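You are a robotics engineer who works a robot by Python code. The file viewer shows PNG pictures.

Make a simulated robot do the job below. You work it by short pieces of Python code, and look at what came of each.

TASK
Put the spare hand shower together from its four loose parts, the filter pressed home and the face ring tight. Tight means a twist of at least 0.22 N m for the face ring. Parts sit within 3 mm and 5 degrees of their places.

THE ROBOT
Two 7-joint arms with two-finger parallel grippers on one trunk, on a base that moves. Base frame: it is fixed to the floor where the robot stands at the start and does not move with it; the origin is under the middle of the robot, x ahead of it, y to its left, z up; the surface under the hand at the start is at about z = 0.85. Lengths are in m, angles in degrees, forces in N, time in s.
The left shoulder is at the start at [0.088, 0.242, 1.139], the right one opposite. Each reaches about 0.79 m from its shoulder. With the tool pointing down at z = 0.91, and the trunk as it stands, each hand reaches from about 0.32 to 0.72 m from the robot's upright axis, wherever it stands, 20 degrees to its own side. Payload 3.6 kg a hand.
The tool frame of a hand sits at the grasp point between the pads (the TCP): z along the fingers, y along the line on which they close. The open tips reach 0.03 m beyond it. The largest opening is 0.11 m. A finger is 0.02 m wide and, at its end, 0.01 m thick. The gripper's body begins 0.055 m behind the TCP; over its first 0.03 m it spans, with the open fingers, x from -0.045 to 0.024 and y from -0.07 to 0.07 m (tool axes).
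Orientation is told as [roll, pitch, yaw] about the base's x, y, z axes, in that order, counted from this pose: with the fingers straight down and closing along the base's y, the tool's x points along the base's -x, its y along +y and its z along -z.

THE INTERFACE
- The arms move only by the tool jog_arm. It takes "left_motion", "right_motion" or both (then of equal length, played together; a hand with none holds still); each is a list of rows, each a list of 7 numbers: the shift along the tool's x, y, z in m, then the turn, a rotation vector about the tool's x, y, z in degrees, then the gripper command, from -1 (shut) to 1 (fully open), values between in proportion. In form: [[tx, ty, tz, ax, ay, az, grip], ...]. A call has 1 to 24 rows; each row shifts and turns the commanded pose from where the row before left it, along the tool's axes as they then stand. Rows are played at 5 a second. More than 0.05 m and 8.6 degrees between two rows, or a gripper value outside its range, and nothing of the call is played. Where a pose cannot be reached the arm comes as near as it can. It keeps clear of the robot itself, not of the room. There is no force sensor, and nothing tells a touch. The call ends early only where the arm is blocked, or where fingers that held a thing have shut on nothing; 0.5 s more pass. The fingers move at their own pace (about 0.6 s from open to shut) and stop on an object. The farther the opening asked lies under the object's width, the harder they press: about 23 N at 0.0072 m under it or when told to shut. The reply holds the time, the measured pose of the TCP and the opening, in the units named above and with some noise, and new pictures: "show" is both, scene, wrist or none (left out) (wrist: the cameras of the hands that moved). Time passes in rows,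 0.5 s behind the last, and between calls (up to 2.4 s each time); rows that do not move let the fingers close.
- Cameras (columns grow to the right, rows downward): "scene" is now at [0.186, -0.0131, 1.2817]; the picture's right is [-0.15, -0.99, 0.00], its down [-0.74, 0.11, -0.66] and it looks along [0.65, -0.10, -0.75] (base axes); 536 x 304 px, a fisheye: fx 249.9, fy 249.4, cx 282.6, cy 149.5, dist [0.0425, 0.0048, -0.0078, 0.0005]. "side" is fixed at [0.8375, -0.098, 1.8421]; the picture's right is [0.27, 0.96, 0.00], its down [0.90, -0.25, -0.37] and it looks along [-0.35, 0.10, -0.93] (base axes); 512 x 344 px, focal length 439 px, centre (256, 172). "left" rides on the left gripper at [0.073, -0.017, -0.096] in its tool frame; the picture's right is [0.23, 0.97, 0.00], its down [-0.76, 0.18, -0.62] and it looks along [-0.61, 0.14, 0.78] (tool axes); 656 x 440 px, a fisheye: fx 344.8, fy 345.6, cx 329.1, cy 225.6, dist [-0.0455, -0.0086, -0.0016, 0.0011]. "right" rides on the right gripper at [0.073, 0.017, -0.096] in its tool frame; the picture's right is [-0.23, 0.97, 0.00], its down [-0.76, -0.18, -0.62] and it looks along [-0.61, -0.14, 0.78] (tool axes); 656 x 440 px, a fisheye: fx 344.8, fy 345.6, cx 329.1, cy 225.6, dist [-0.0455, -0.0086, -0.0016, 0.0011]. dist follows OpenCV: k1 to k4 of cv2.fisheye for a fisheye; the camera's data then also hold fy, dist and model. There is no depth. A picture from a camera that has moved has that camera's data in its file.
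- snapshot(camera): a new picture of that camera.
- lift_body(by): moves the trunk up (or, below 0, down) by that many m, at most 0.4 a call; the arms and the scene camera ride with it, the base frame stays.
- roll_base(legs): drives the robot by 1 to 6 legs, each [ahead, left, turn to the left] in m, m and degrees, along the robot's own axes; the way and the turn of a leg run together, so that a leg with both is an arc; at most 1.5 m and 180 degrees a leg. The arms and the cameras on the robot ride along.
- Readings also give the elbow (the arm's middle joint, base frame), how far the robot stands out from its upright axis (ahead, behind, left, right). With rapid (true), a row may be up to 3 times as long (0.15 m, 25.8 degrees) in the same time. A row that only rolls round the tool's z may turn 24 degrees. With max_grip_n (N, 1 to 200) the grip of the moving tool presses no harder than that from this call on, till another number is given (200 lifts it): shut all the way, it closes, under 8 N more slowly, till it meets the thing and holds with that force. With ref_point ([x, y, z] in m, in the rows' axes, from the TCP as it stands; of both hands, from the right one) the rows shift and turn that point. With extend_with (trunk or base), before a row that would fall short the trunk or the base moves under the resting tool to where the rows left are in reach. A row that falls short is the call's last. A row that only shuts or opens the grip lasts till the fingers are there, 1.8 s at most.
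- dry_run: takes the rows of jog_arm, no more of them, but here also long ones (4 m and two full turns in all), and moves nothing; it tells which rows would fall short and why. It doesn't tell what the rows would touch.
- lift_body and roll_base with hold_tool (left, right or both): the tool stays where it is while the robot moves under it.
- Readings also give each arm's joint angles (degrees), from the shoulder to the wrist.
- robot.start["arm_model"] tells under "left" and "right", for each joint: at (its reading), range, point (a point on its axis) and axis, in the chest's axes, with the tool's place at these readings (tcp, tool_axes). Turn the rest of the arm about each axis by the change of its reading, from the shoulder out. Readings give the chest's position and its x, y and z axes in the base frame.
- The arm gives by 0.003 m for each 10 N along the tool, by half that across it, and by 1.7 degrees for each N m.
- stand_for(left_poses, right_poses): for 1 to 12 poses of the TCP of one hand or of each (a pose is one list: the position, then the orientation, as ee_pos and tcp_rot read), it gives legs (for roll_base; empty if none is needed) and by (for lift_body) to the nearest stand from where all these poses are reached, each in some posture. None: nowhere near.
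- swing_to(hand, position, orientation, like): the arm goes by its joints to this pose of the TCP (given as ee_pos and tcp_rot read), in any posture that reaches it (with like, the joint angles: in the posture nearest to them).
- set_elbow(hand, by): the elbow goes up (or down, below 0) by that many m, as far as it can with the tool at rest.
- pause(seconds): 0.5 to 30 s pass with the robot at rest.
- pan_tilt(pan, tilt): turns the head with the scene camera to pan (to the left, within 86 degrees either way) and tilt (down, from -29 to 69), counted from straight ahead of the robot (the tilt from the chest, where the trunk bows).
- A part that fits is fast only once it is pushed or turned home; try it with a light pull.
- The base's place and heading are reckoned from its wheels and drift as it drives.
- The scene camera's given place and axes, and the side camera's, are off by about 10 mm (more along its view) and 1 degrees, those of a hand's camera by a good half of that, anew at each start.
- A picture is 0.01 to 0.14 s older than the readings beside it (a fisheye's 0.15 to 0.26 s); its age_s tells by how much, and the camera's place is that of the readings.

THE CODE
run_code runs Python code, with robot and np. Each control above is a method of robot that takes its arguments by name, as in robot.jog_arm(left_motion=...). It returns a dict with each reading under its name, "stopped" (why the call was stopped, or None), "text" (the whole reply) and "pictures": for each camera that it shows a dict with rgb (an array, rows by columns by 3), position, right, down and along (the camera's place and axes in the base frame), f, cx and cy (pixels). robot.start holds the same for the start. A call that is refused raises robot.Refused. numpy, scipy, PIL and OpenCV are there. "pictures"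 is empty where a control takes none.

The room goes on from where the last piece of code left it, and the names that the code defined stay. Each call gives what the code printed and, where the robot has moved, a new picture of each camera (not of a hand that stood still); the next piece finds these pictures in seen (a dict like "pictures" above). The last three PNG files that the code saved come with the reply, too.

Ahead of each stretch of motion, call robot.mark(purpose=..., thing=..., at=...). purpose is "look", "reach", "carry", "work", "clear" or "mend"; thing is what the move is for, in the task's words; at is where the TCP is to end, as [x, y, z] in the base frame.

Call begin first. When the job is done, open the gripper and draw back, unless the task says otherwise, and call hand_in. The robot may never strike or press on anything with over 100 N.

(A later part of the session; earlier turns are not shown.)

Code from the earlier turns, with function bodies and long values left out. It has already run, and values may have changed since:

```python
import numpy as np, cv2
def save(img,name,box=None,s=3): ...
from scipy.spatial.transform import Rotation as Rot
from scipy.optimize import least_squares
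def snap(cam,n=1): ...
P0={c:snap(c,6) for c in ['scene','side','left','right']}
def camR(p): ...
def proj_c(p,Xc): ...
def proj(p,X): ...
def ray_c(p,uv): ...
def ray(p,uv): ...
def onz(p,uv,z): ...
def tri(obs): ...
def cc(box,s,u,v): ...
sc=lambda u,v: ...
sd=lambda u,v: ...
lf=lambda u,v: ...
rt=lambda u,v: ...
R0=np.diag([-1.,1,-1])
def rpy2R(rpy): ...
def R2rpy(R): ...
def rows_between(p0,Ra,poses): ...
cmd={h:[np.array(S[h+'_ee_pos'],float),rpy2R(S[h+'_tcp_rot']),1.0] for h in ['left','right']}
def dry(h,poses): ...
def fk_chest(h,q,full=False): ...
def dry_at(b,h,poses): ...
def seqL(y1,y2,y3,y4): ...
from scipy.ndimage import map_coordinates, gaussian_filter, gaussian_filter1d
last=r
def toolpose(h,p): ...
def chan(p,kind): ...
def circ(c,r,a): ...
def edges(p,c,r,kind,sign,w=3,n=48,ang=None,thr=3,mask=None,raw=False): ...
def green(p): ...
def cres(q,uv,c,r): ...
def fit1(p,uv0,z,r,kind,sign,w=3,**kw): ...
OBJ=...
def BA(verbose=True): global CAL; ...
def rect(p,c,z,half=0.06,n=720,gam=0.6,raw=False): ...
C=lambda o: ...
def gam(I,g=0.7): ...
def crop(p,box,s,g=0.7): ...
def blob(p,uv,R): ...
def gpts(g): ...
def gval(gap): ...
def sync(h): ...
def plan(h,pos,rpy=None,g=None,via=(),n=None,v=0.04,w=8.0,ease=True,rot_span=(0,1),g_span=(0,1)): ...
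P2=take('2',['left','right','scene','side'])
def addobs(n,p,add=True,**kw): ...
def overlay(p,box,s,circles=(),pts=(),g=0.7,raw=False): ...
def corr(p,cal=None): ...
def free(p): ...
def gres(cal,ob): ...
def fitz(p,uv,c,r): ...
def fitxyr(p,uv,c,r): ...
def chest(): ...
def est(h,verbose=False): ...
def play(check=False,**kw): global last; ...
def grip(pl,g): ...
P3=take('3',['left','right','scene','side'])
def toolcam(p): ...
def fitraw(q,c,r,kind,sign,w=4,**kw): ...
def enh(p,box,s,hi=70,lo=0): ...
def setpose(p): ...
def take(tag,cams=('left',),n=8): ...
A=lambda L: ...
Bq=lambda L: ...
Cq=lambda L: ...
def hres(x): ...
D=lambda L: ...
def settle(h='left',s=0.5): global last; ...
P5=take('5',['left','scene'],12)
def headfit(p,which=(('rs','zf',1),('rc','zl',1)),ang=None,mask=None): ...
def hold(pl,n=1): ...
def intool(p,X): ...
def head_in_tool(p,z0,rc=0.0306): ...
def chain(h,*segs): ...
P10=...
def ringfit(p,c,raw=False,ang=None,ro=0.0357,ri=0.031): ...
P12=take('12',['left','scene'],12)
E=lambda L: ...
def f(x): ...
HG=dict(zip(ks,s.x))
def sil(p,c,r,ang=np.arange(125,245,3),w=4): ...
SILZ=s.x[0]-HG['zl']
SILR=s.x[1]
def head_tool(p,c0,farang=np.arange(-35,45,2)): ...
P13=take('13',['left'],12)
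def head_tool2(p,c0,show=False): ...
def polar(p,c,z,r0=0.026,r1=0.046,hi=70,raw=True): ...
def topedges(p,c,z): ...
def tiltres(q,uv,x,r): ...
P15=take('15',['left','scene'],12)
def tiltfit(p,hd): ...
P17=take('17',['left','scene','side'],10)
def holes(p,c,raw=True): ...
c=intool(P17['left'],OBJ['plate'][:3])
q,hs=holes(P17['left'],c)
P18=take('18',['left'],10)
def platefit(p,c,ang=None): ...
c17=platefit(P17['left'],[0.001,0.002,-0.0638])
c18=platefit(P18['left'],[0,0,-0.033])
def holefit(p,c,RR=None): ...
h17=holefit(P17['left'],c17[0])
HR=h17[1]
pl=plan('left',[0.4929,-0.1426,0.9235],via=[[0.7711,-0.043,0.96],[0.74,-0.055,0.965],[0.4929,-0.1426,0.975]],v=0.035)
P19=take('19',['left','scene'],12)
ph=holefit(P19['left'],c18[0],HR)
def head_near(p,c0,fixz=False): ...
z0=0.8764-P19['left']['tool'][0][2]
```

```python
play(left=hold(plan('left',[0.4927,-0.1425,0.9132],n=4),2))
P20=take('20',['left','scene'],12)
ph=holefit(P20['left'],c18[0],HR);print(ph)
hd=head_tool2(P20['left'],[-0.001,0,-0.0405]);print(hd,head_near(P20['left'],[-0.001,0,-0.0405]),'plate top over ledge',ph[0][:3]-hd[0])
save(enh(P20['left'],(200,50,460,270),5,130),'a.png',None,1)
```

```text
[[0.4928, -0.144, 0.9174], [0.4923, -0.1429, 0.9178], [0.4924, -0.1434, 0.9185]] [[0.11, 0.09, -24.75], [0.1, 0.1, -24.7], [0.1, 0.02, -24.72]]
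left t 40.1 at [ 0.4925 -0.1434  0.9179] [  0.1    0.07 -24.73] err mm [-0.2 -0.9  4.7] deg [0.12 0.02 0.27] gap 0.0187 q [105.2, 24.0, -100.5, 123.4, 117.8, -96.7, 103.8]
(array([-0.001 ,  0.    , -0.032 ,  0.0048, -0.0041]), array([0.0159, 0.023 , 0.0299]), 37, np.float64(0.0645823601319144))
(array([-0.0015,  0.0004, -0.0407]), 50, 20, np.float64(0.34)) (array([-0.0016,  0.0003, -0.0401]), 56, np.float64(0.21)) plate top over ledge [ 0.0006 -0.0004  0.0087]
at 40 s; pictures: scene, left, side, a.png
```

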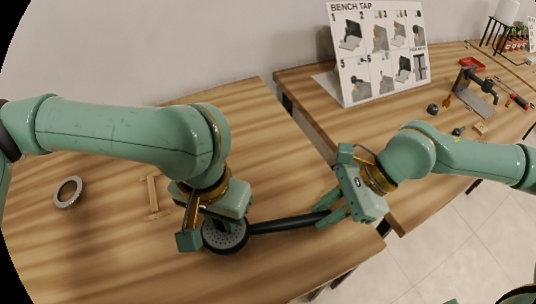

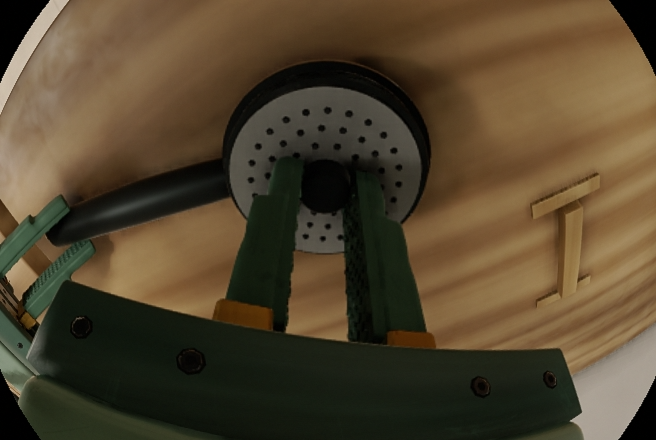

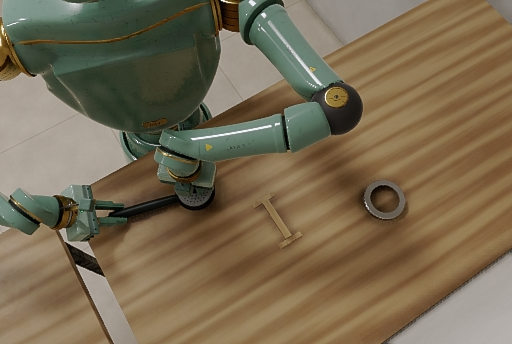

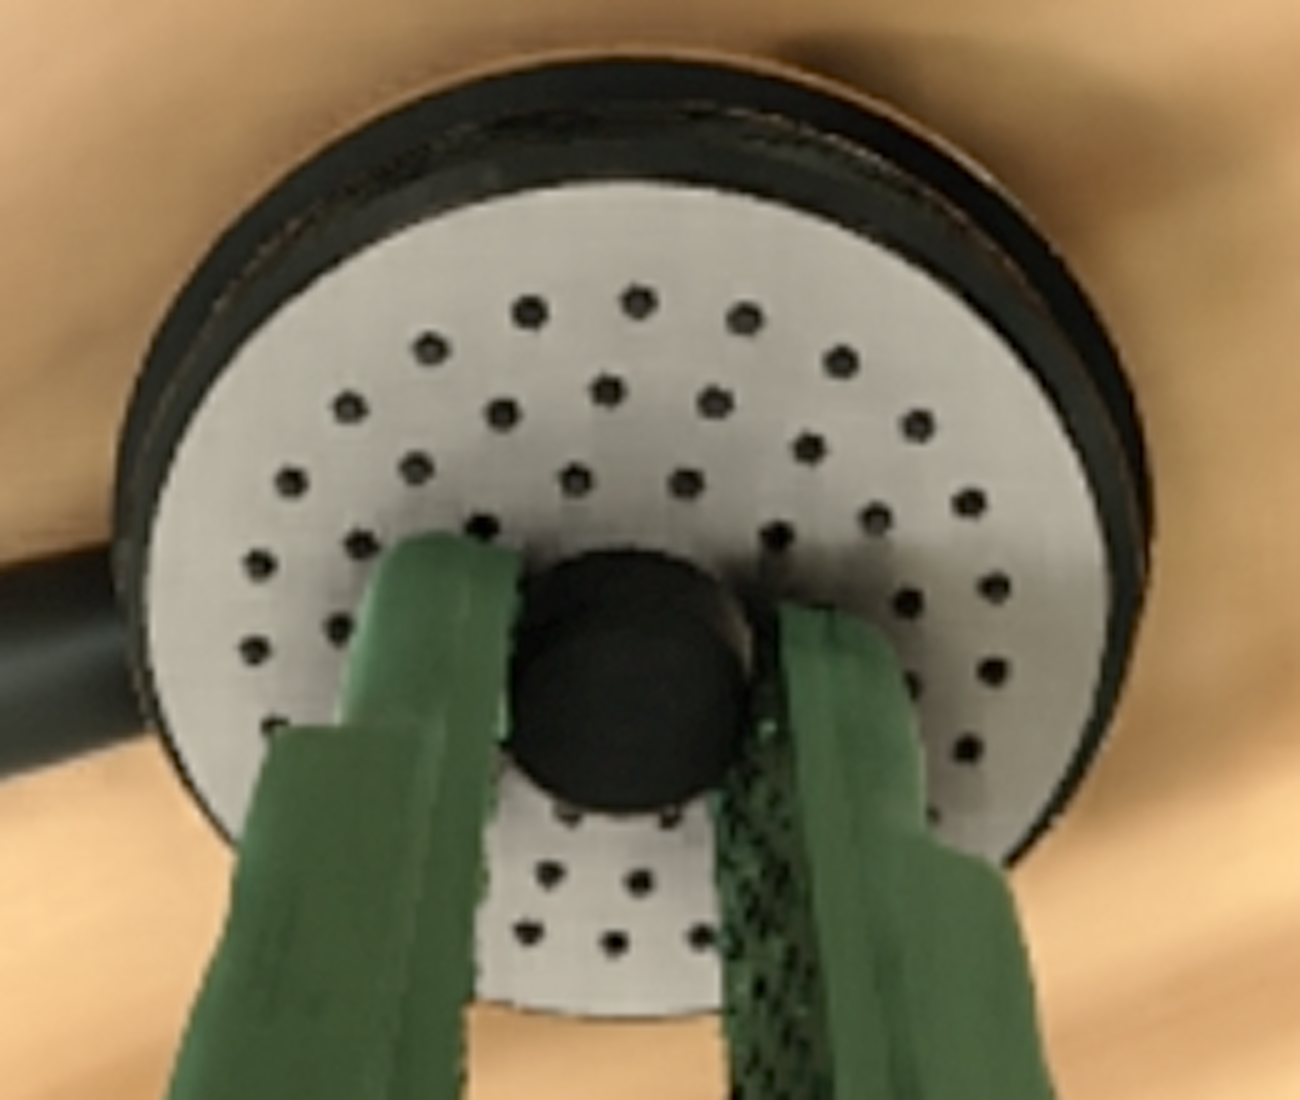

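```python
pl=chain('left',dict(pos=[0.623,0.275,0.93],rpy=[0,0,35],n=2),dict(pos=[0.623,0.275,0.885],n=1),dict(pos=[0.492,-0.142,0.95],n=2),dict(pos=[0.492,-0.142,0.912],n=1),*[dict(pos=[0.492,-0.142,0.912],rpy=[0,0,35-30*k],n=1) for k in range(1,12)])
t=robot.dry_run(left_motion=rows_between(cmd['left'][0],cmd['left'][1],pl))['text'];print(t)
robot.mark(purpose='clear',thing='spray plate',at=[0.4925,-0.143,0.918])
play(left=plan('left',cmd['left'][0],g=gval(0.032),n=1))
robot.mark(purpose='reach',thing='face ring',at=[0.623,0.275,0.888])
pl=plan('left',[0.6235,0.2755,0.922],[0,0,35],1.0,via=[[0.4927,-0.1425,0.975],[0.50,-0.12,0.975],[0.615,0.25,0.97]],v=0.042,rot_span=(0.1,0.95),g_span=(0.12,0.7))
play(left=hold(pl,2),check=True)
P21=take('21',['left','scene','side'],10)
addobs('ringin',P21['left'],add=False,w=7)
save(crop(P21['left'],(210,45,450,250),5,0.8),'a.png',None,1)
save(np.hstack([enh(P21['scene'],(195,202,255,262),12,160),enh(P21['side'],(170,165,220,215),14.4,160)]),'b.png',None,1)
```

```text
every row is in reach
    [[0.4943, -0.1442, 0.9173], [0.4927, -0.1431, 0.9173], [0.4929, -0.1433, 0.9175]] [[0.06, 0.02, -24.82], [0.0, 0.0, -24.7], [-0.02, 0.02, -24.61]]
left t 40.7 at [ 0.4933 -0.1435  0.9174] [  0.01   0.01 -24.71] err mm [ 0.6 -1.   4.2] deg [0.02 0.01 0.29] gap 0.0321 q [105.0, 24.1, -100.5, 123.3, 117.6, -96.6, 103.7]
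    [[0.6211, 0.2753, 0.9251], [0.6219, 0.2745, 0.9241], [0.6203, 0.275, 0.926]] [[0.12, -0.25, 34.95], [0.1, -0.2, 34.9], [0.11, -0.21, 34.92]]
left t 43.8 at [0.6211 0.2749 0.925 ] [ 0.11 -0.22 34.92] err mm [-2.4 -0.6  3. ] deg [ 0.22 -0.12 -0.08] gap 0.1097 q [106.0, 71.8, -100.9, 88.6, 122.8, -101.1, 82.8]
ringin left [0.6219 0.2771 0.8641] 0.0337 48 0.21 was [0.623  0.2747 0.8641 0.0334]
at 44 s; pictures: scene, left, side, a.png, b.png
```

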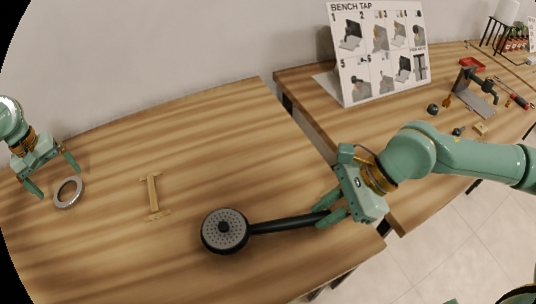

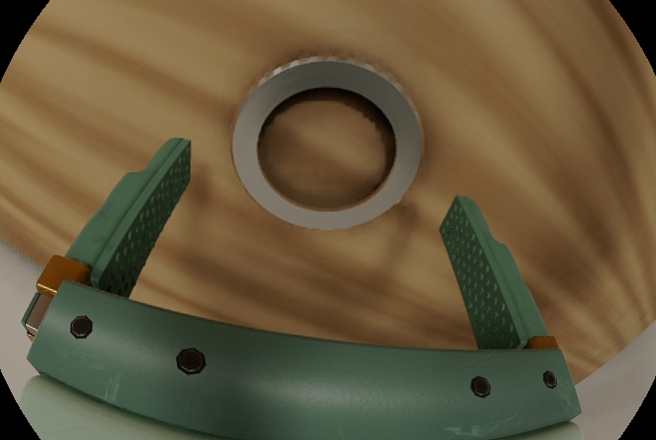

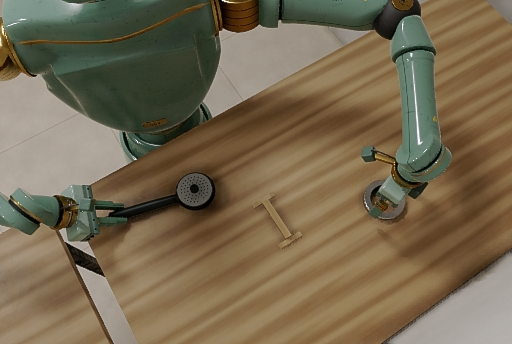

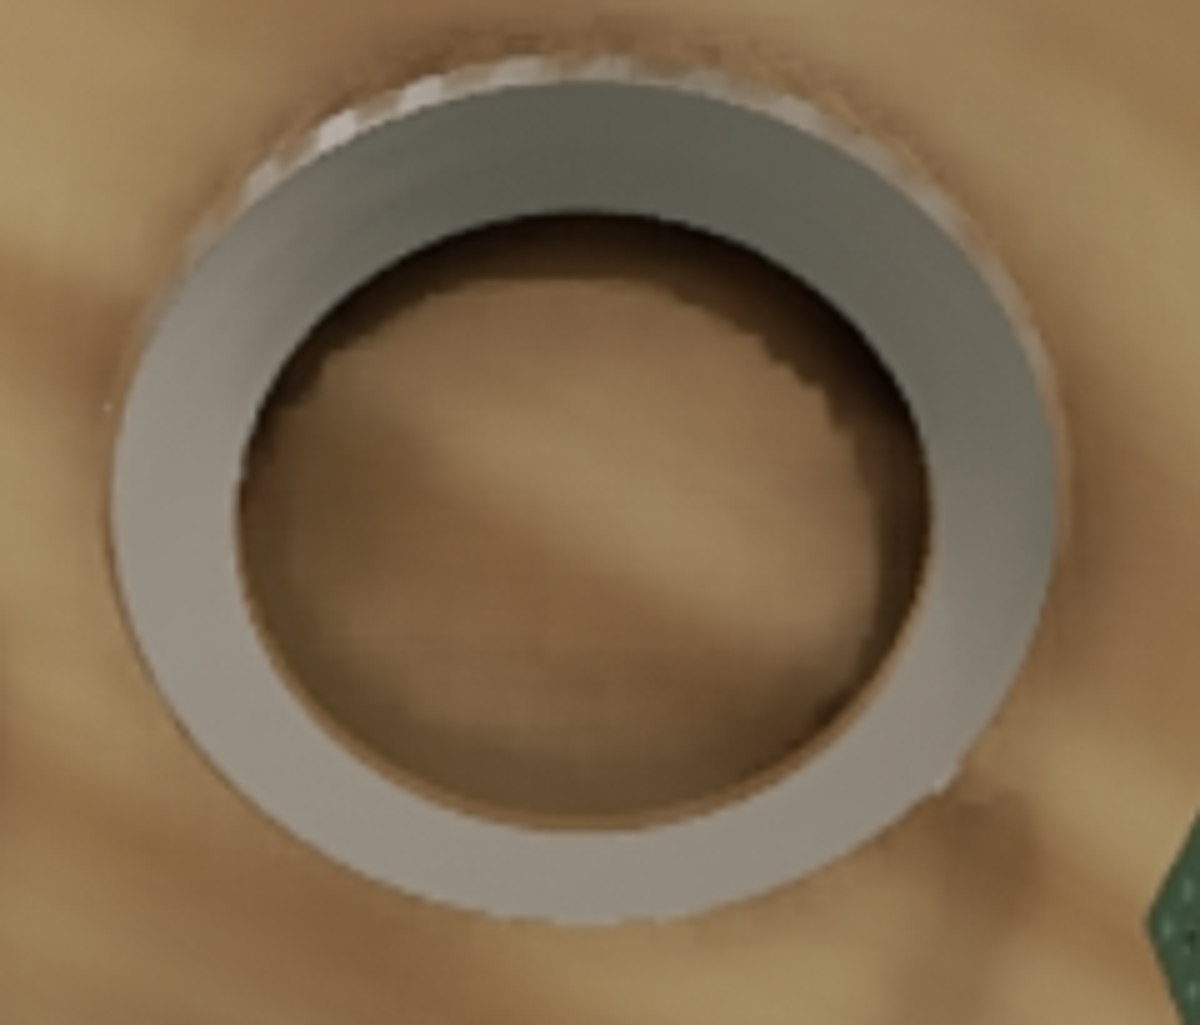

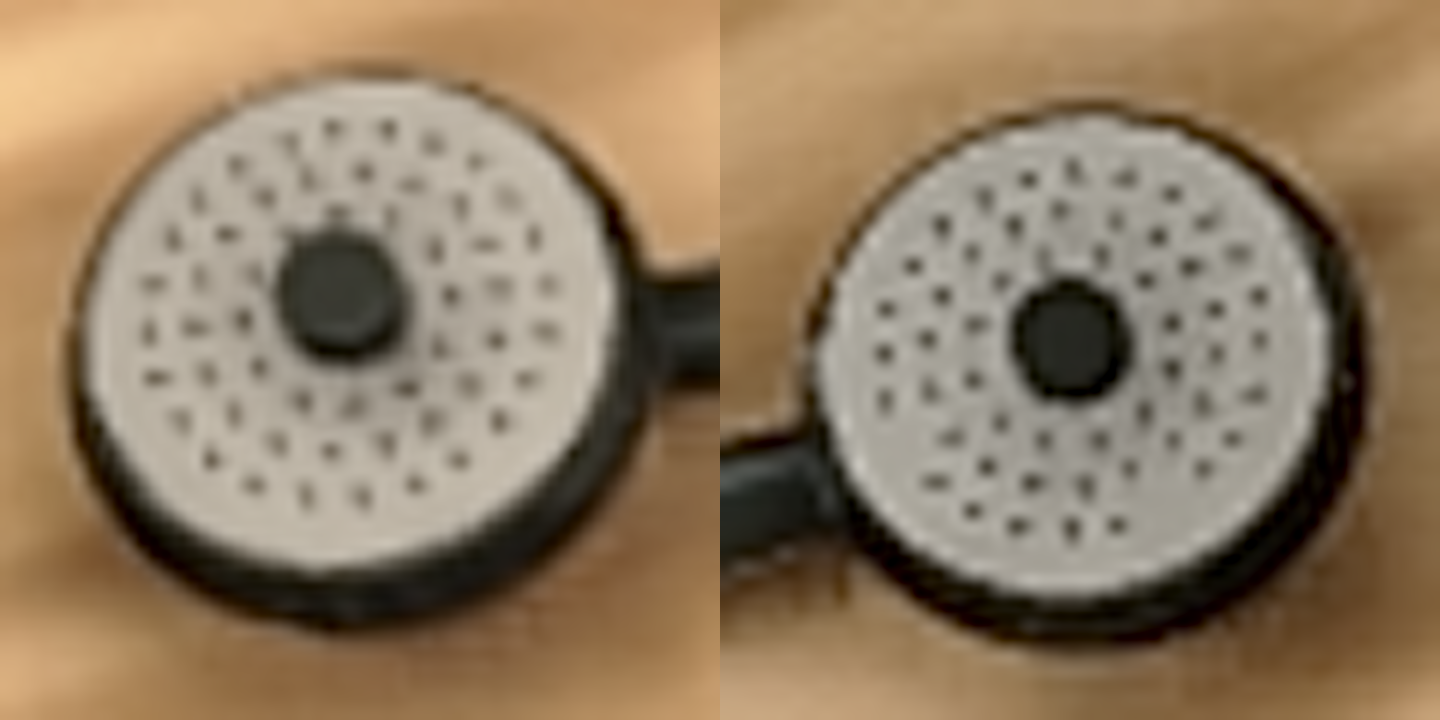

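```python
def facefit(p,c,RI=0.0334,kind='grey',sg=1,ang=None):
    q=toolcam(p);m=green(p);c=np.array(c,float)
    for w in (5,2):
        e=edges(q,c,RI,kind,sg,w,n=90,thr=2,raw=True,ang=ang)
        s=least_squares(lambda x:cres(q,e,x,RI),c,x_scale=1e-3,loss='soft_l1',f_scale=0.3);c=s.x
    return c,len(e),round(np.std(s.fun),2)
f21=facefit(P21['left'],intool(P21['left'],[0.6219,0.2771,0.8641]));print(f21)
q=toolcam(P21['left']);G=lambda L:np.array([cc((210,45),5,*u) for u in L]);c=f21[0]
X=onz(q,G([(590,80),(112,510),(1056,510),(590,924),(1072,470),(103,510),(945,790)]),c[2]);print(np.hypot(*(X-c)[:,:2].T),np.degrees(np.arctan2((X-c)[:,1],(X-c)[:,0])))
p=P10['left'];K=lambda L:np.array([cc((515,225),10,*u) for u in L])
ci,ri_,e,_=fit1(p,proj(corr(p),[0.6227,0.275,0.8655])[0],0.8655,0.0335,'grey',1);print(ci,ri_)
print('top outer',fitxyr(p,K([(1008,400),(370,982),(600,912),(850,705),(195,860)]),ci,0.046))
for ro in (0.046,0.047): print(fitz(p,K([(810,141),(530,238),(320,415),(190,595),(120,810)]),ci,ro))
# handle: cylinder cross-sections from silhouettes
for y in (-0.195,-0.205,-0.25):
    rows=[]
    for p in (P12['left'],P13['left'],P3['scene'],P0['scene'],P2['right'],P5['left'],P17['side']):
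        q=corr(p);xs=np.arange(0.472,0.514,0.0001);uv=proj(q,np.c_[xs,np.full(len(xs),y),np.full(len(xs),0.865)])
        if uv.min()<0: continue
        v=map_coordinates(p['rgb'][...,0],[uv[:,1],uv[:,0]],order=1);g=gaussian_filter1d(v,6,order=1);a,b_=xs[g.argmin()],xs[g.argmax()]
        k=((a+b_)/2-q['position'][0])/(q['position'][2]-0.865);rows.append((p['cam'],round(k,2),round((a+b_)/2,4),round((b_-a)/np.hypot(1,k),4)))
    print(y,[(a,float(b),float(c_),float(d)) for a,b,c_,d in rows])
```

```text
(array([ 0.0011,  0.001 , -0.06  ]), 90, np.float64(0.19))
[0.0454 0.0455 0.0454 0.0455 0.0471 0.0464 0.0466] [-167.3861  -83.3847  110.0543   14.0229  115.1248  -83.3128   67.2529]
[0.6218 0.2749 0.8655] 0.03374940605177108
top outer (array([0.6221, 0.2726, 0.8655, 0.0474]), np.float64(0.29))
(array([0.8486]), array([-0.5,  0. ,  0.1, -0.3, -6.4]))
(array([0.8494]), array([-0.1, -0.1,  0. , -0.1, -5.3]))
-0.195 [('left', 0.47, 0.4913, 0.0195), ('left', 0.5, 0.4923, 0.0195), ('scene', 0.44, 0.4916, 0.0205), ('scene', 0.72, 0.4906, 0.0187), ('right', -0.11, 0.4936, 0.0184), ('left', 0.24, 0.4929, 0.0194), ('side', -0.36, 0.4946, 0.0188)]
-0.205 [('left', 0.48, 0.4918, 0.0208), ('left', 0.5, 0.4926, 0.0207), ('scene', 0.44, 0.4923, 0.0207), ('scene', 0.72, 0.4919, 0.0215), ('right', -0.11, 0.494, 0.0196), ('left', 0.25, 0.4933, 0.0205), ('side', -0.36, 0.4867, 0.0044)]
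-0.25 [('left', 0.49, 0.4935, 0.0229), ('left', 0.51, 0.4944, 0.023), ('scene', 0.45, 0.4941, 0.0245), ('scene', 0.73, 0.4927, 0.0231), ('right', -0.1, 0.4955, 0.0226), ('left', 0.26, 0.4947, 0.0224), ('side', -0.36, 0.4871, 0.0047)]
at 44 s; pictures: none, as the robot has not moved
```

```python
play(left=grip(plan('left',[0.6233,0.2767,0.8832],n=5),-1),max_grip_n=8)
P22=take('22',['left'],10)
f22=facefit(P22['left'],[0,0,-0.0213]);print(f22)
save(crop(P22['left'],(180,60,480,300),4,0.8),'a.png',None,1)
```

```text
[[0.6224, 0.2765, 0.8858], [0.6213, 0.2759, 0.8862], [0.6218, 0.276, 0.8875]] [[0.13, -0.3, 34.85], [0.2, -0.2, 34.9], [0.14, -0.24, 34.84]]
left t 46.6 at [0.6218 0.2762 0.8865] [ 0.16 -0.25 34.86] err mm [-1.5 -0.5  3.3] deg [ 0.27 -0.11 -0.14] gap 0.0955 q [100.7, 70.8, -101.1, 87.0, 118.5, -94.1, 79.3]
(array([-0.0003, -0.0002, -0.021 ]), 90, np.float64(0.35))
at 47 s; pictures: scene, left, side, a.png
```

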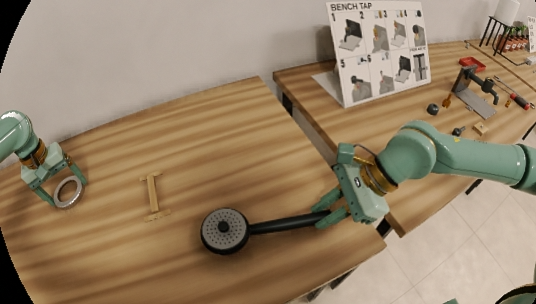

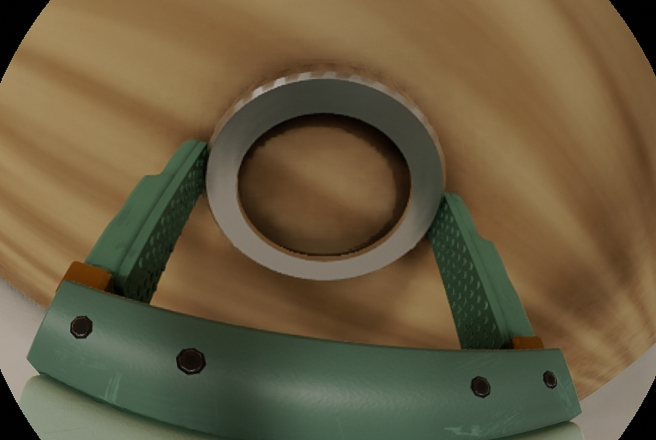

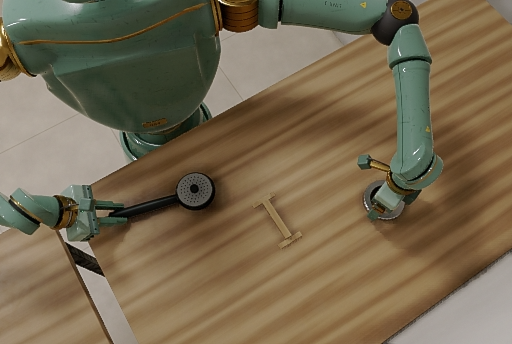

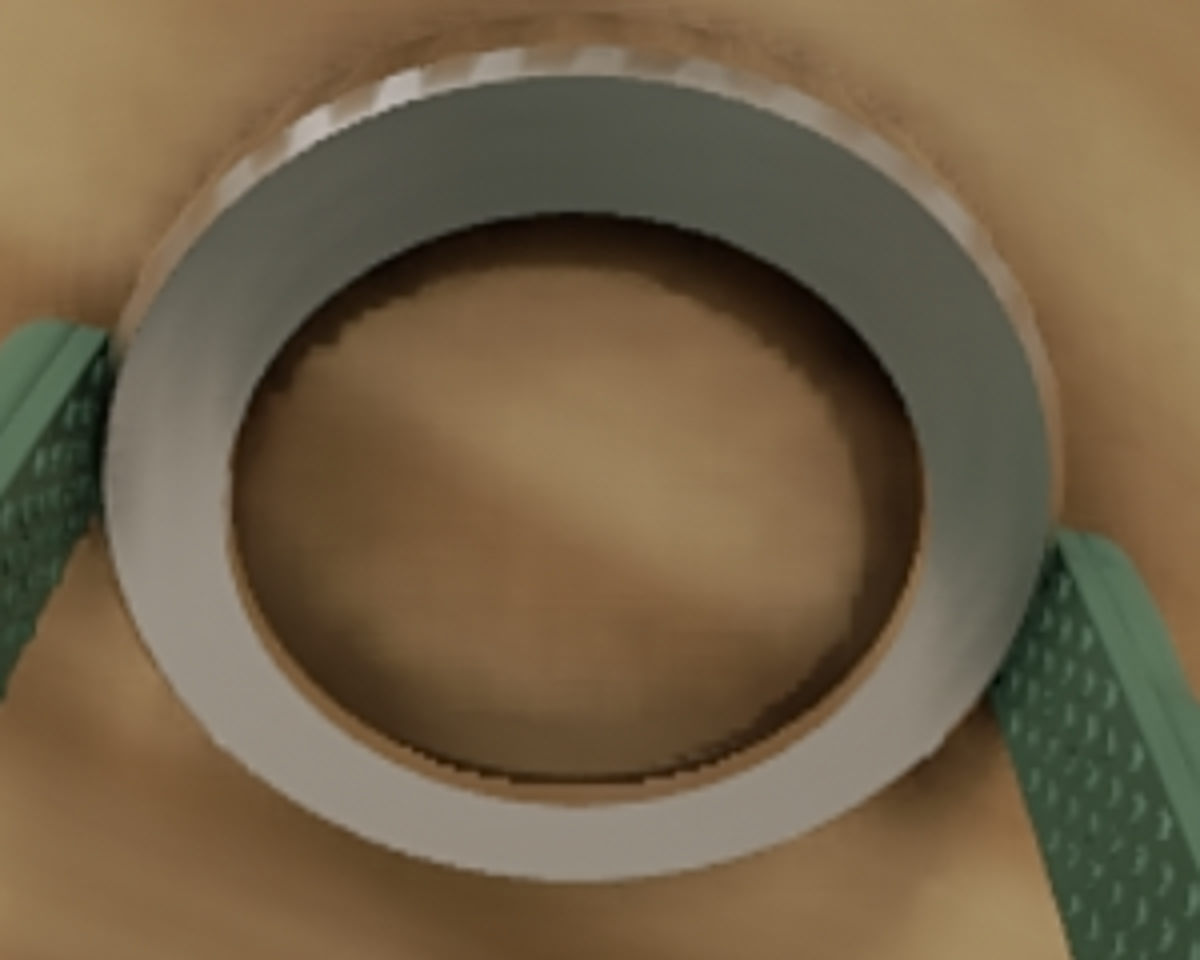

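```python
robot.mark(purpose='carry',thing='face ring',at=[0.492,-0.142,0.914])
pl=plan('left',[0.4928,-0.1412,0.923],via=[[0.6233,0.2767,0.975],[0.60,0.2,0.98],[0.4928,-0.1412,0.985],[0.4928,-0.1412,0.975]],v=0.036)
print(np.array([p[0] for p in pl])[-5:])
play(left=hold(pl,2),check=True)
P23=take('23',['left','scene'],12)
save(crop(P23['left'],(180,50,480,290),4,0.6),'a.png',None,1)
c=intool(P23['left'],[0.492,-0.1425,0.8855]);print(c)
q,hs=holes(P23['left'],c);print(np.sort(hs[:,2]))
ph=holefit(P23['left'],c,HR);print(ph);ph=holefit(P23['left'],ph[0][:3],HR);print(ph)
```

```text
[[ 0.5178 -0.0614  0.9723]
 [ 0.5076 -0.0941  0.968 ]
 [ 0.4977 -0.1255  0.958 ]
 [ 0.493  -0.1406  0.9368]
 [ 0.4928 -0.1412  0.923 ]]
    [[0.4932, -0.1417, 0.9249], [0.4937, -0.1418, 0.9247], [0.4927, -0.1417, 0.9236]] [[0.22, -0.27, 34.87], [0.2, -0.2, 34.9], [0.25, -0.12, 34.92]]
left t 50.3 at [ 0.4932 -0.1417  0.9244] [ 0.22 -0.2  34.9 ] err mm [ 0.4 -0.5  1.4] deg [ 0.29 -0.03 -0.1 ] gap 0.0955 q [111.5, 23.1, -105.7, 123.5, 118.5, -89.8, 160.2]
[-0.0016 -0.0001 -0.0389]
[0.0133 0.0143 0.0158 0.0158 0.0159 0.0159 0.0159 0.016  0.016  0.0161 0.0162 0.0162 0.0163 0.0168 0.0228 0.0229 0.0229 0.0229 0.023  0.023  0.0231 0.0231
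 0.0231 0.0231 0.0232 0.0232 0.0232 0.0232 0.0232 0.0232 0.0233 0.0236 0.0246 0.0247 0.0249 0.0251 0.0252 0.0253 0.0258 0.0261 0.0264 0.0267 0.0273 0.0277
 0.0278 0.0285 0.0296 0.0296 0.03   0.0301 0.0301 0.0301 0.0301 0.0301 0.0302 0.0302 0.0302 0.0302 0.0302 0.0302 0.0302 0.0302 0.0303 0.0311 0.0313 0.0329
 0.0333]
(array([-0.0021, -0.    , -0.0382,  0.0128, -0.0106]), array([0.0159, 0.023 , 0.0299]), 67, np.float64(0.17571762838613364))
(array([-0.0021, -0.    , -0.0382,  0.0128, -0.0106]), array([0.0159, 0.023 , 0.0299]), 67, np.float64(0.17571761551534587))
at 50 s; pictures: scene, left, side, a.png
```

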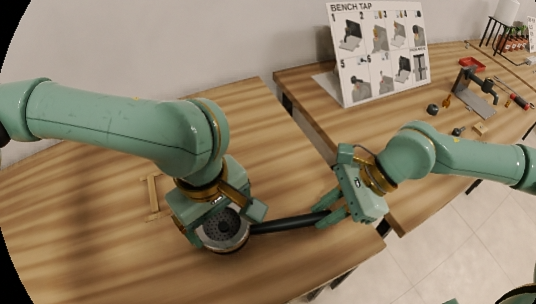

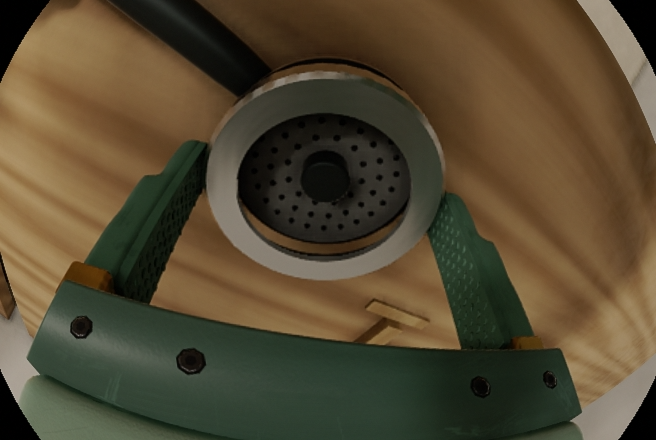

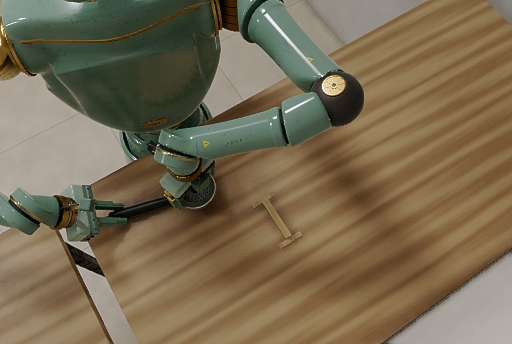

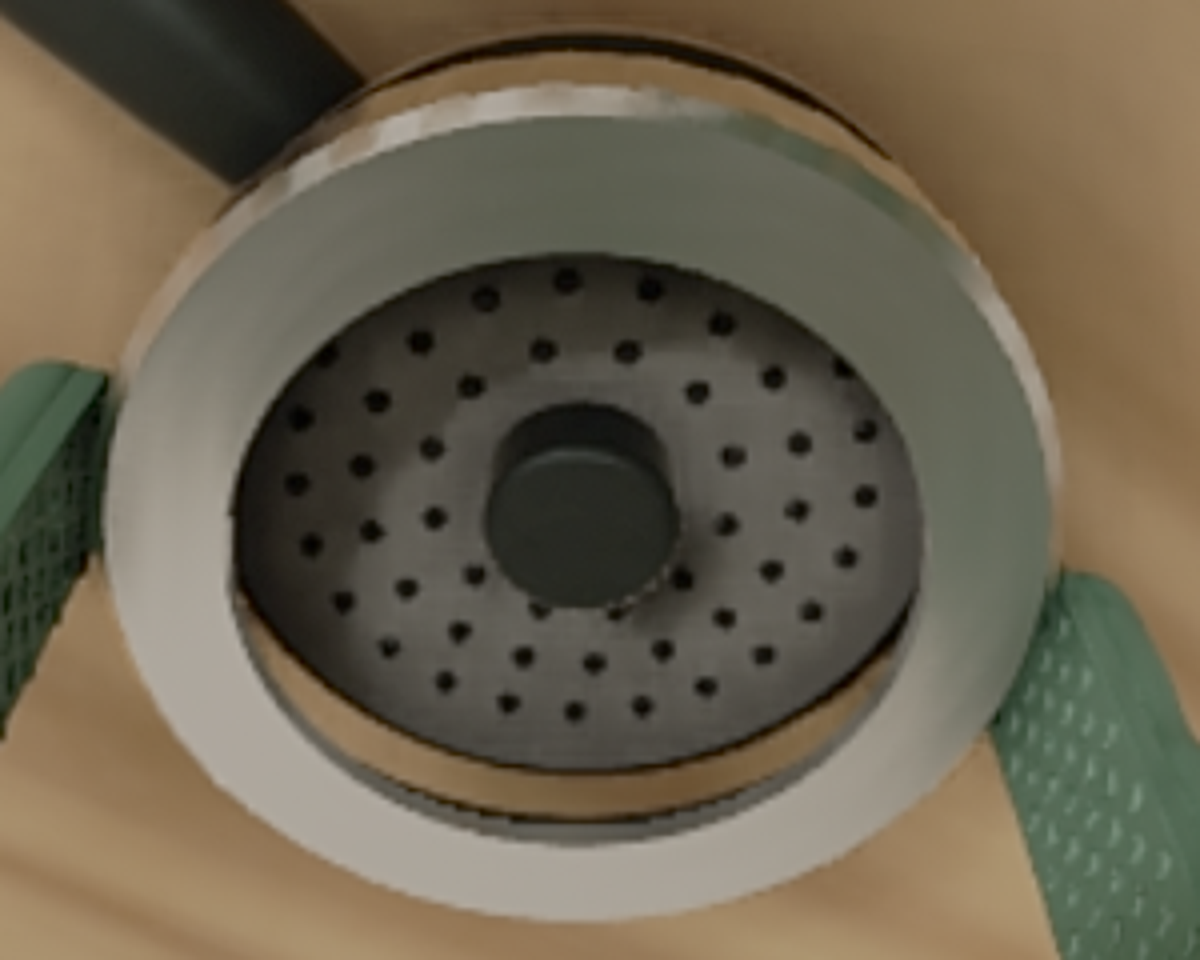

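```python
def holefit2(p,c,tilt=False):
    q,hs=holes(p,np.array(c))
    X=onz(q,hs[:,:2],-0.021);hs=hs[np.hypot(X[:,0],X[:,1])<0.031]
    k=np.digitize(hs[:,2],[0.0195,0.0265]);x=np.array([*c,0.005,-0.004]);ok=np.ones(len(hs),bool)
    for it in range(3):
        s=least_squares(lambda x:np.r_[tiltres(q,hs[ok,:2],x,HR[k[ok]]),(x[3:]-[0.005,-0.004])*(0 if tilt else 30)],x,x_scale=1e-3,loss='cauchy' if it else 'soft_l1',f_scale=0.1);x=s.x
        ok=abs(tiltres(q,hs[:,:2],x,HR[k]))<0.3
    X=onz(q,hs[:,:2],x[2]);a=np.arctan2(X[:,1]-x[1],X[:,0]-x[0])
    ph=[np.degrees(np.angle(np.exp(1j*n*a[ok&(k==i)]).mean()))/n for i,n in enumerate((12,18,24))]
    return x,int(ok.sum()),round(float(np.median(abs(s.fun))),3),np.round(ph,2)
ph=holefit2(P23['left'],[-0.002,0,-0.0385]);print(ph,holefit2(P23['left'],[-0.002,0,-0.0385],True))
p=P23['left'];c=ph[0][:3]-[0,0,0.0087];dz=HG['zr']-HG['zl'];z0=c[2]
for w in (3,2):
    q,e1=sil(p,c+[0,0,SILZ],SILR,w=w,ang=np.arange(170,235,2));e2=edges(q,c+[0,0,dz],HG['ro'],'lum',1,w,ang=np.arange(-35,62,2),thr=3,raw=True)
    s=least_squares(lambda x:np.r_[cres(q,e1,x+[0,0,SILZ],SILR),cres(q,e2,x+[0,0,dz],HG['ro'])],c,x_scale=1e-3,loss='soft_l1',f_scale=0.3);c=s.x
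print('head',c,len(e1),len(e2),np.std(s.fun))
print('ring',facefit(p,[0,0,-0.021],kind='lum'),facefit(P22['left'],[0,0,-0.021],kind='lum'))
```

```text
(array([-0.0017, -0.0001, -0.0385,  0.0009, -0.0047]), 40, 0.043, array([-3.33, -3.28, -3.28])) (array([-0.0017, -0.0001, -0.0384, -0.0017, -0.0056]), 40, 0.039, array([-3.33, -3.28, -3.28]))
head [-0.0013  0.0003 -0.0485] 26 49 0.16660736929537476
ring (array([-0.0002, -0.0001, -0.0211]), 87, np.float64(0.43)) (array([-0.0003, -0.0002, -0.0211]), 86, np.float64(0.49))
at 50 s; pictures: none, as the robot has not moved
```

```python
def state(tag,zg=None,show=True,n=10):
    PP=take(tag,['left','scene'],n);p=PP['left']
    c=intool(p,[0.492,-0.1425,0.8858]);ph=holefit2(p,c);ph=holefit2(p,ph[0][:3]);fr=facefit(p,RINGC,kind='lum')
    print('plate',ph,'ring',fr,'ring top over plate mm',((fr[0]-ph[0][:3])*1e3).round(2))
    t,R=p['tool'];print('plate in base',t+R@R0@ph[0][:3]);tr,Rr=est('right');print('right',tr,R2rpy(Rr).round(2),last['right_finger_gap'])
    if show: save(crop(p,(180,50,480,290),4,0.6),'a.png',None,1)
    return PP
RINGC=np.array([0,0,-0.021])
play(left=hold(plan('left',[0.4916,-0.1417,0.9145],via=[[0.4916,-0.1417,0.9225]],n=4),1))
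P24=state('24')
```

```text
[[0.4934, -0.1417, 0.9179], [0.4901, -0.142, 0.9172], [0.4911, -0.1419, 0.9162]] [[0.12, -0.22, 34.88], [0.1, -0.2, 34.9], [0.19, -0.2, 34.86]]
left t 51.4 at [ 0.4915 -0.1419  0.9171] [ 0.14 -0.2  34.88] err mm [-0.1 -0.2  2.6] deg [ 0.23 -0.09 -0.12] gap 0.0955 q [110.6, 22.9, -106.3, 123.7, 116.9, -89.3, 160.6]
plate (array([ 0.    , -0.0005, -0.0313, -0.0007, -0.0021]), 45, 0.043, array([-3.37, -3.42, -3.39])) ring (array([-0.0002, -0.0001, -0.0211]), 90, np.float64(0.43)) ring top over plate mm [-0.25  0.42 10.25]
plate in base [ 0.4919 -0.1422  0.8858]
right [ 0.4978 -0.3332  0.884 ] [ -0.1   39.78 -88.12] 0.0241
at 51 s; pictures: scene, left, side, a.png
```

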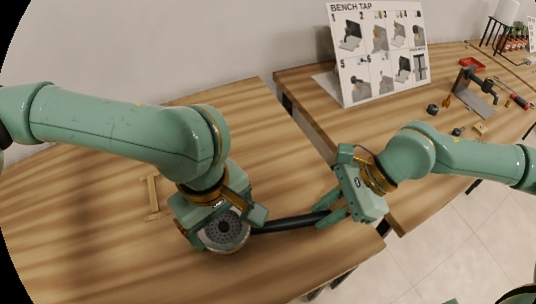

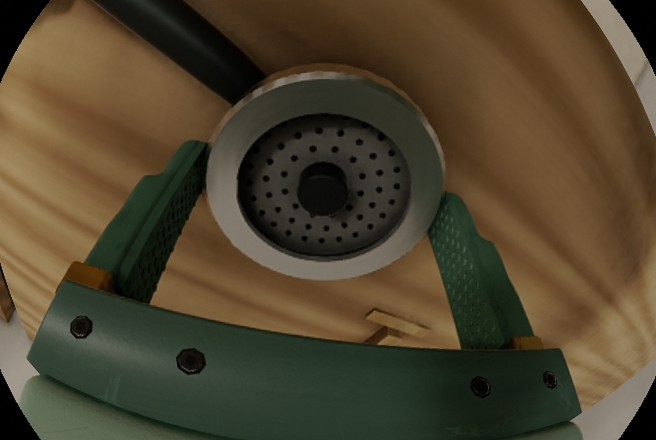

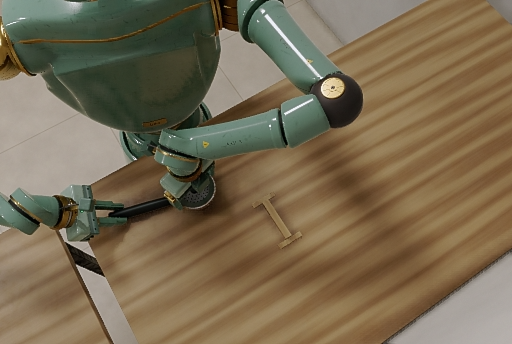

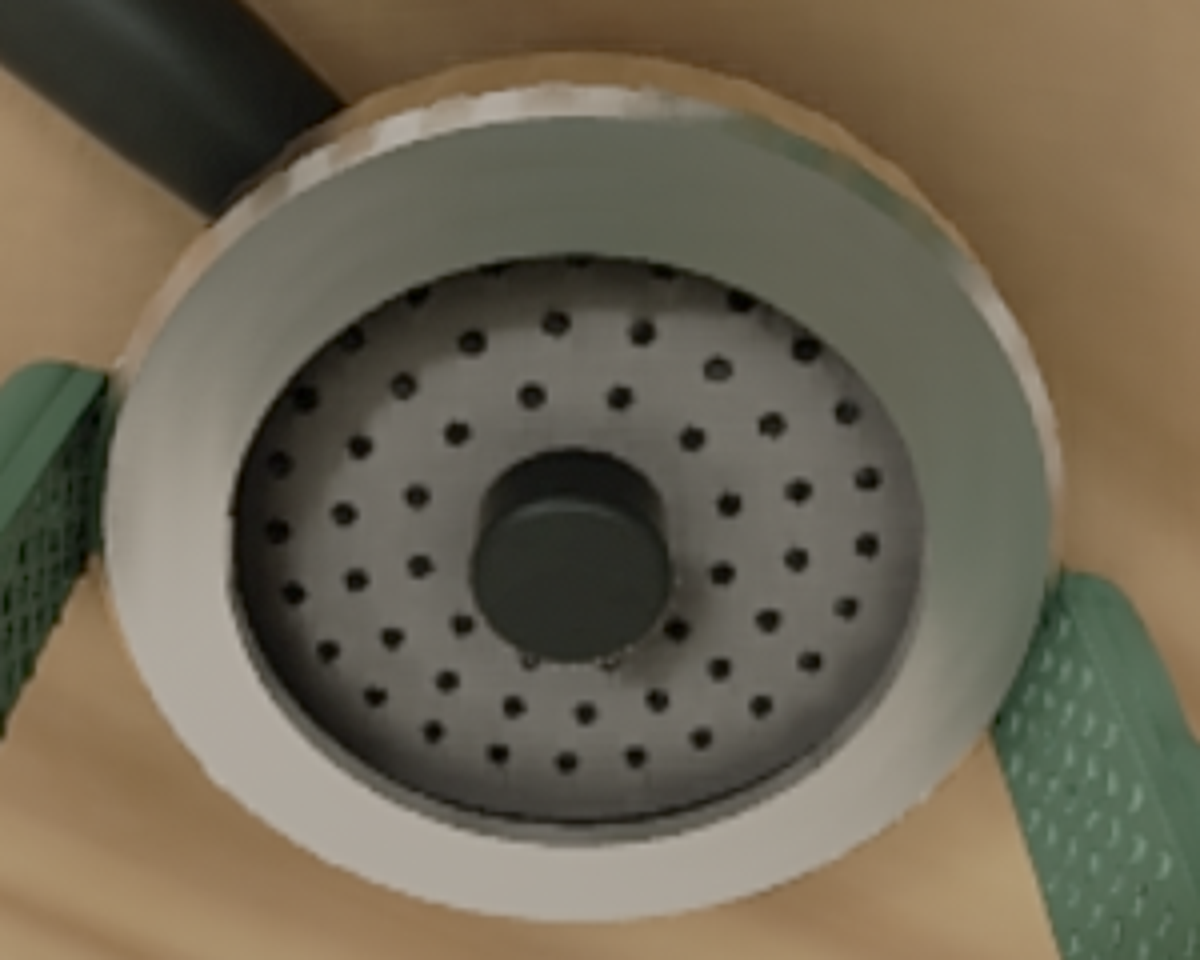

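```python
_rb=rows_between
def rows_between(p0,Ra,poses): return [[0.0 if abs(x)<1e-9 else x for x in r_] for r_ in _rb(p0,Ra,poses)]
def screw(deg,dz,n,dxy=(0,0)):
    p0,Ra,g=cmd['left']
    return [(p0+np.array([dxy[0],dxy[1],-dz])*(i/n),Ra@Rot.from_euler('z',deg*i/n,degrees=True).as_matrix(),g) for i in range(1,n+1)]
robot.mark(purpose='work',thing='face ring',at=[0.4916,-0.142,0.911])
try:
    play(left=hold(screw(90,0.0015,6,(0,-0.0006)),1))
except robot.Refused as e:
    print(e); play(left=hold(screw(90,0.0015,11,(0,-0.0006)),1))
P25=state('25')
```

```text
[[0.4914, -0.1433, 0.9164], [0.4916, -0.1423, 0.9154], [0.4905, -0.1428, 0.9172]] [[0.34, 0.13, -54.83], [0.3, 0.1, -54.8], [0.33, 0.15, -54.83]]
left t 53.0 at [ 0.4912 -0.1428  0.9163] [  0.33   0.13 -54.82] err mm [-0.4 -0.5  3.3] deg [ 0.29 -0.19  0.18] gap 0.0955 q [99.1, 24.7, -94.8, 123.8, 118.4, -104.8, 77.5]
plate (array([ 0.0009, -0.0005, -0.0307,  0.0061, -0.0051]), 46, 0.039, array([-9.04,  0.96,  6.  ])) ring (array([-0.0003, -0.0002, -0.0208]), 88, np.float64(0.24)) ring top over plate mm [-1.17  0.27  9.96]
plate in base [ 0.4914 -0.1436  0.8856]
right [ 0.4976 -0.3332  0.8844] [ -0.02  39.78 -87.98] 0.0241
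at 53 s; pictures: scene, left, side, a.png
```

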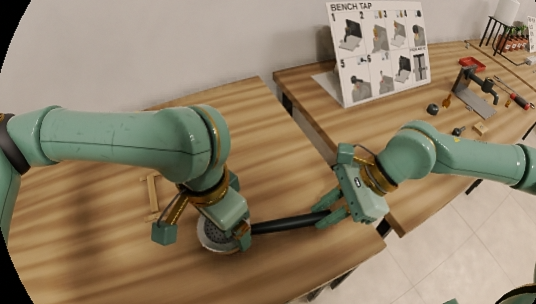

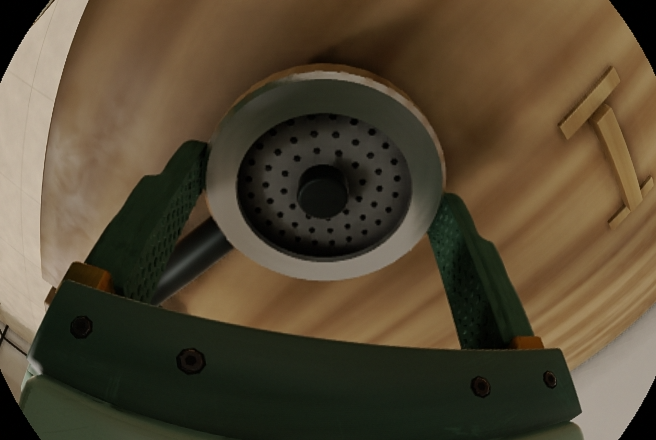

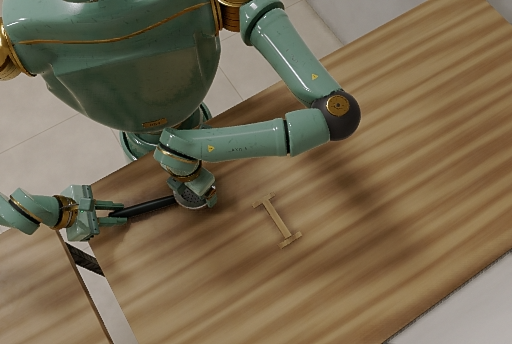

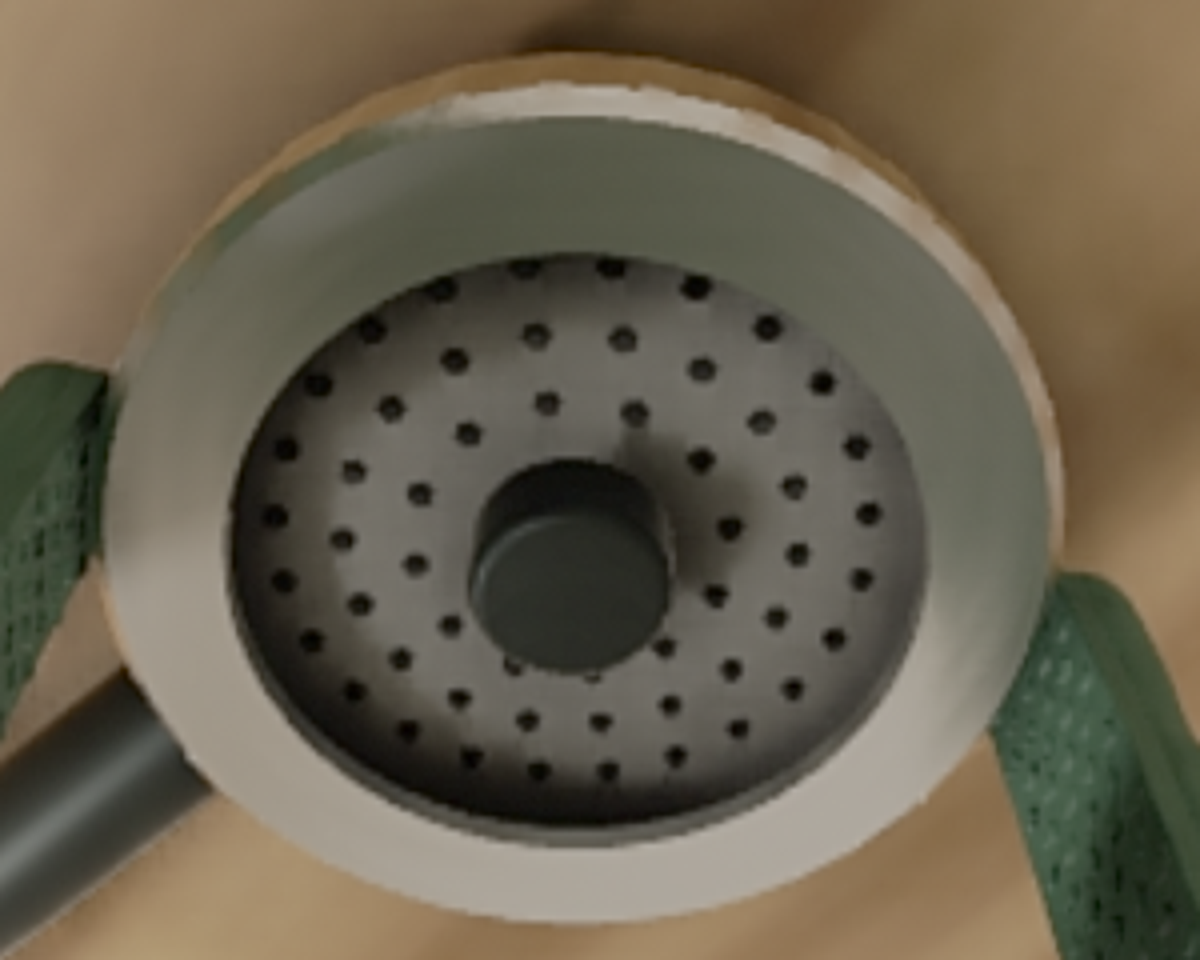

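```python
for PP in (P20,P23,P24,P25):
    p=PP['left'];t,R=p['tool'];c=intool(p,[0.492,-0.1425,0.8858]);ph=holefit2(p,c);yaw=R2rpy(R)[2]
    cand=np.arange(0,60,0.02);sc_=sum(np.cos(np.radians(n*(cand-a))) for n,a in zip((12,18,24),ph[3]));th=cand[sc_.argmax()]
    out=[]
    for y in (-0.205,-0.23,-0.26):
        q=corr(p);xs=np.arange(0.472,0.514,0.0001);uv=proj(q,np.c_[xs,np.full(len(xs),y),np.full(len(xs),0.862)])
        v=map_coordinates(p['rgb'][...,0],[uv[:,1],uv[:,0]],order=1);g=gaussian_filter1d(v,6,order=1);out.append((xs[g.argmin()],xs[g.argmax()]))
    print(p['tag'],'plate angle in base',round((th+yaw)%60,2),np.array(out).ravel())
save(np.hstack([enh(PP['scene'],(190,195,270,265),6,160) for PP in (P21,P24,P25)]),'a.png',None,1)
pr_=take('25r',['right'],6)['right'];save(np.hstack([crop(P3['right'],(230,0,430,300),3),crop(pr_,(230,0,430,300),3)]),'b.png',None,1)
```

```text
20 plate angle in base 31.59 [0.4821 0.5055 0.482  0.5072 0.4831 0.5089]
23 plate angle in base 31.62 [0.4831 0.5054 0.4832 0.4784 0.5011 0.5086]
24 plate angle in base 31.48 [0.4829 0.5054 0.4829 0.4762 0.4986 0.4967]
25 plate angle in base 26.16 [0.473  0.504  0.4738 0.4977 0.4866 0.4965]
at 53 s; pictures: a.png, b.png
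```

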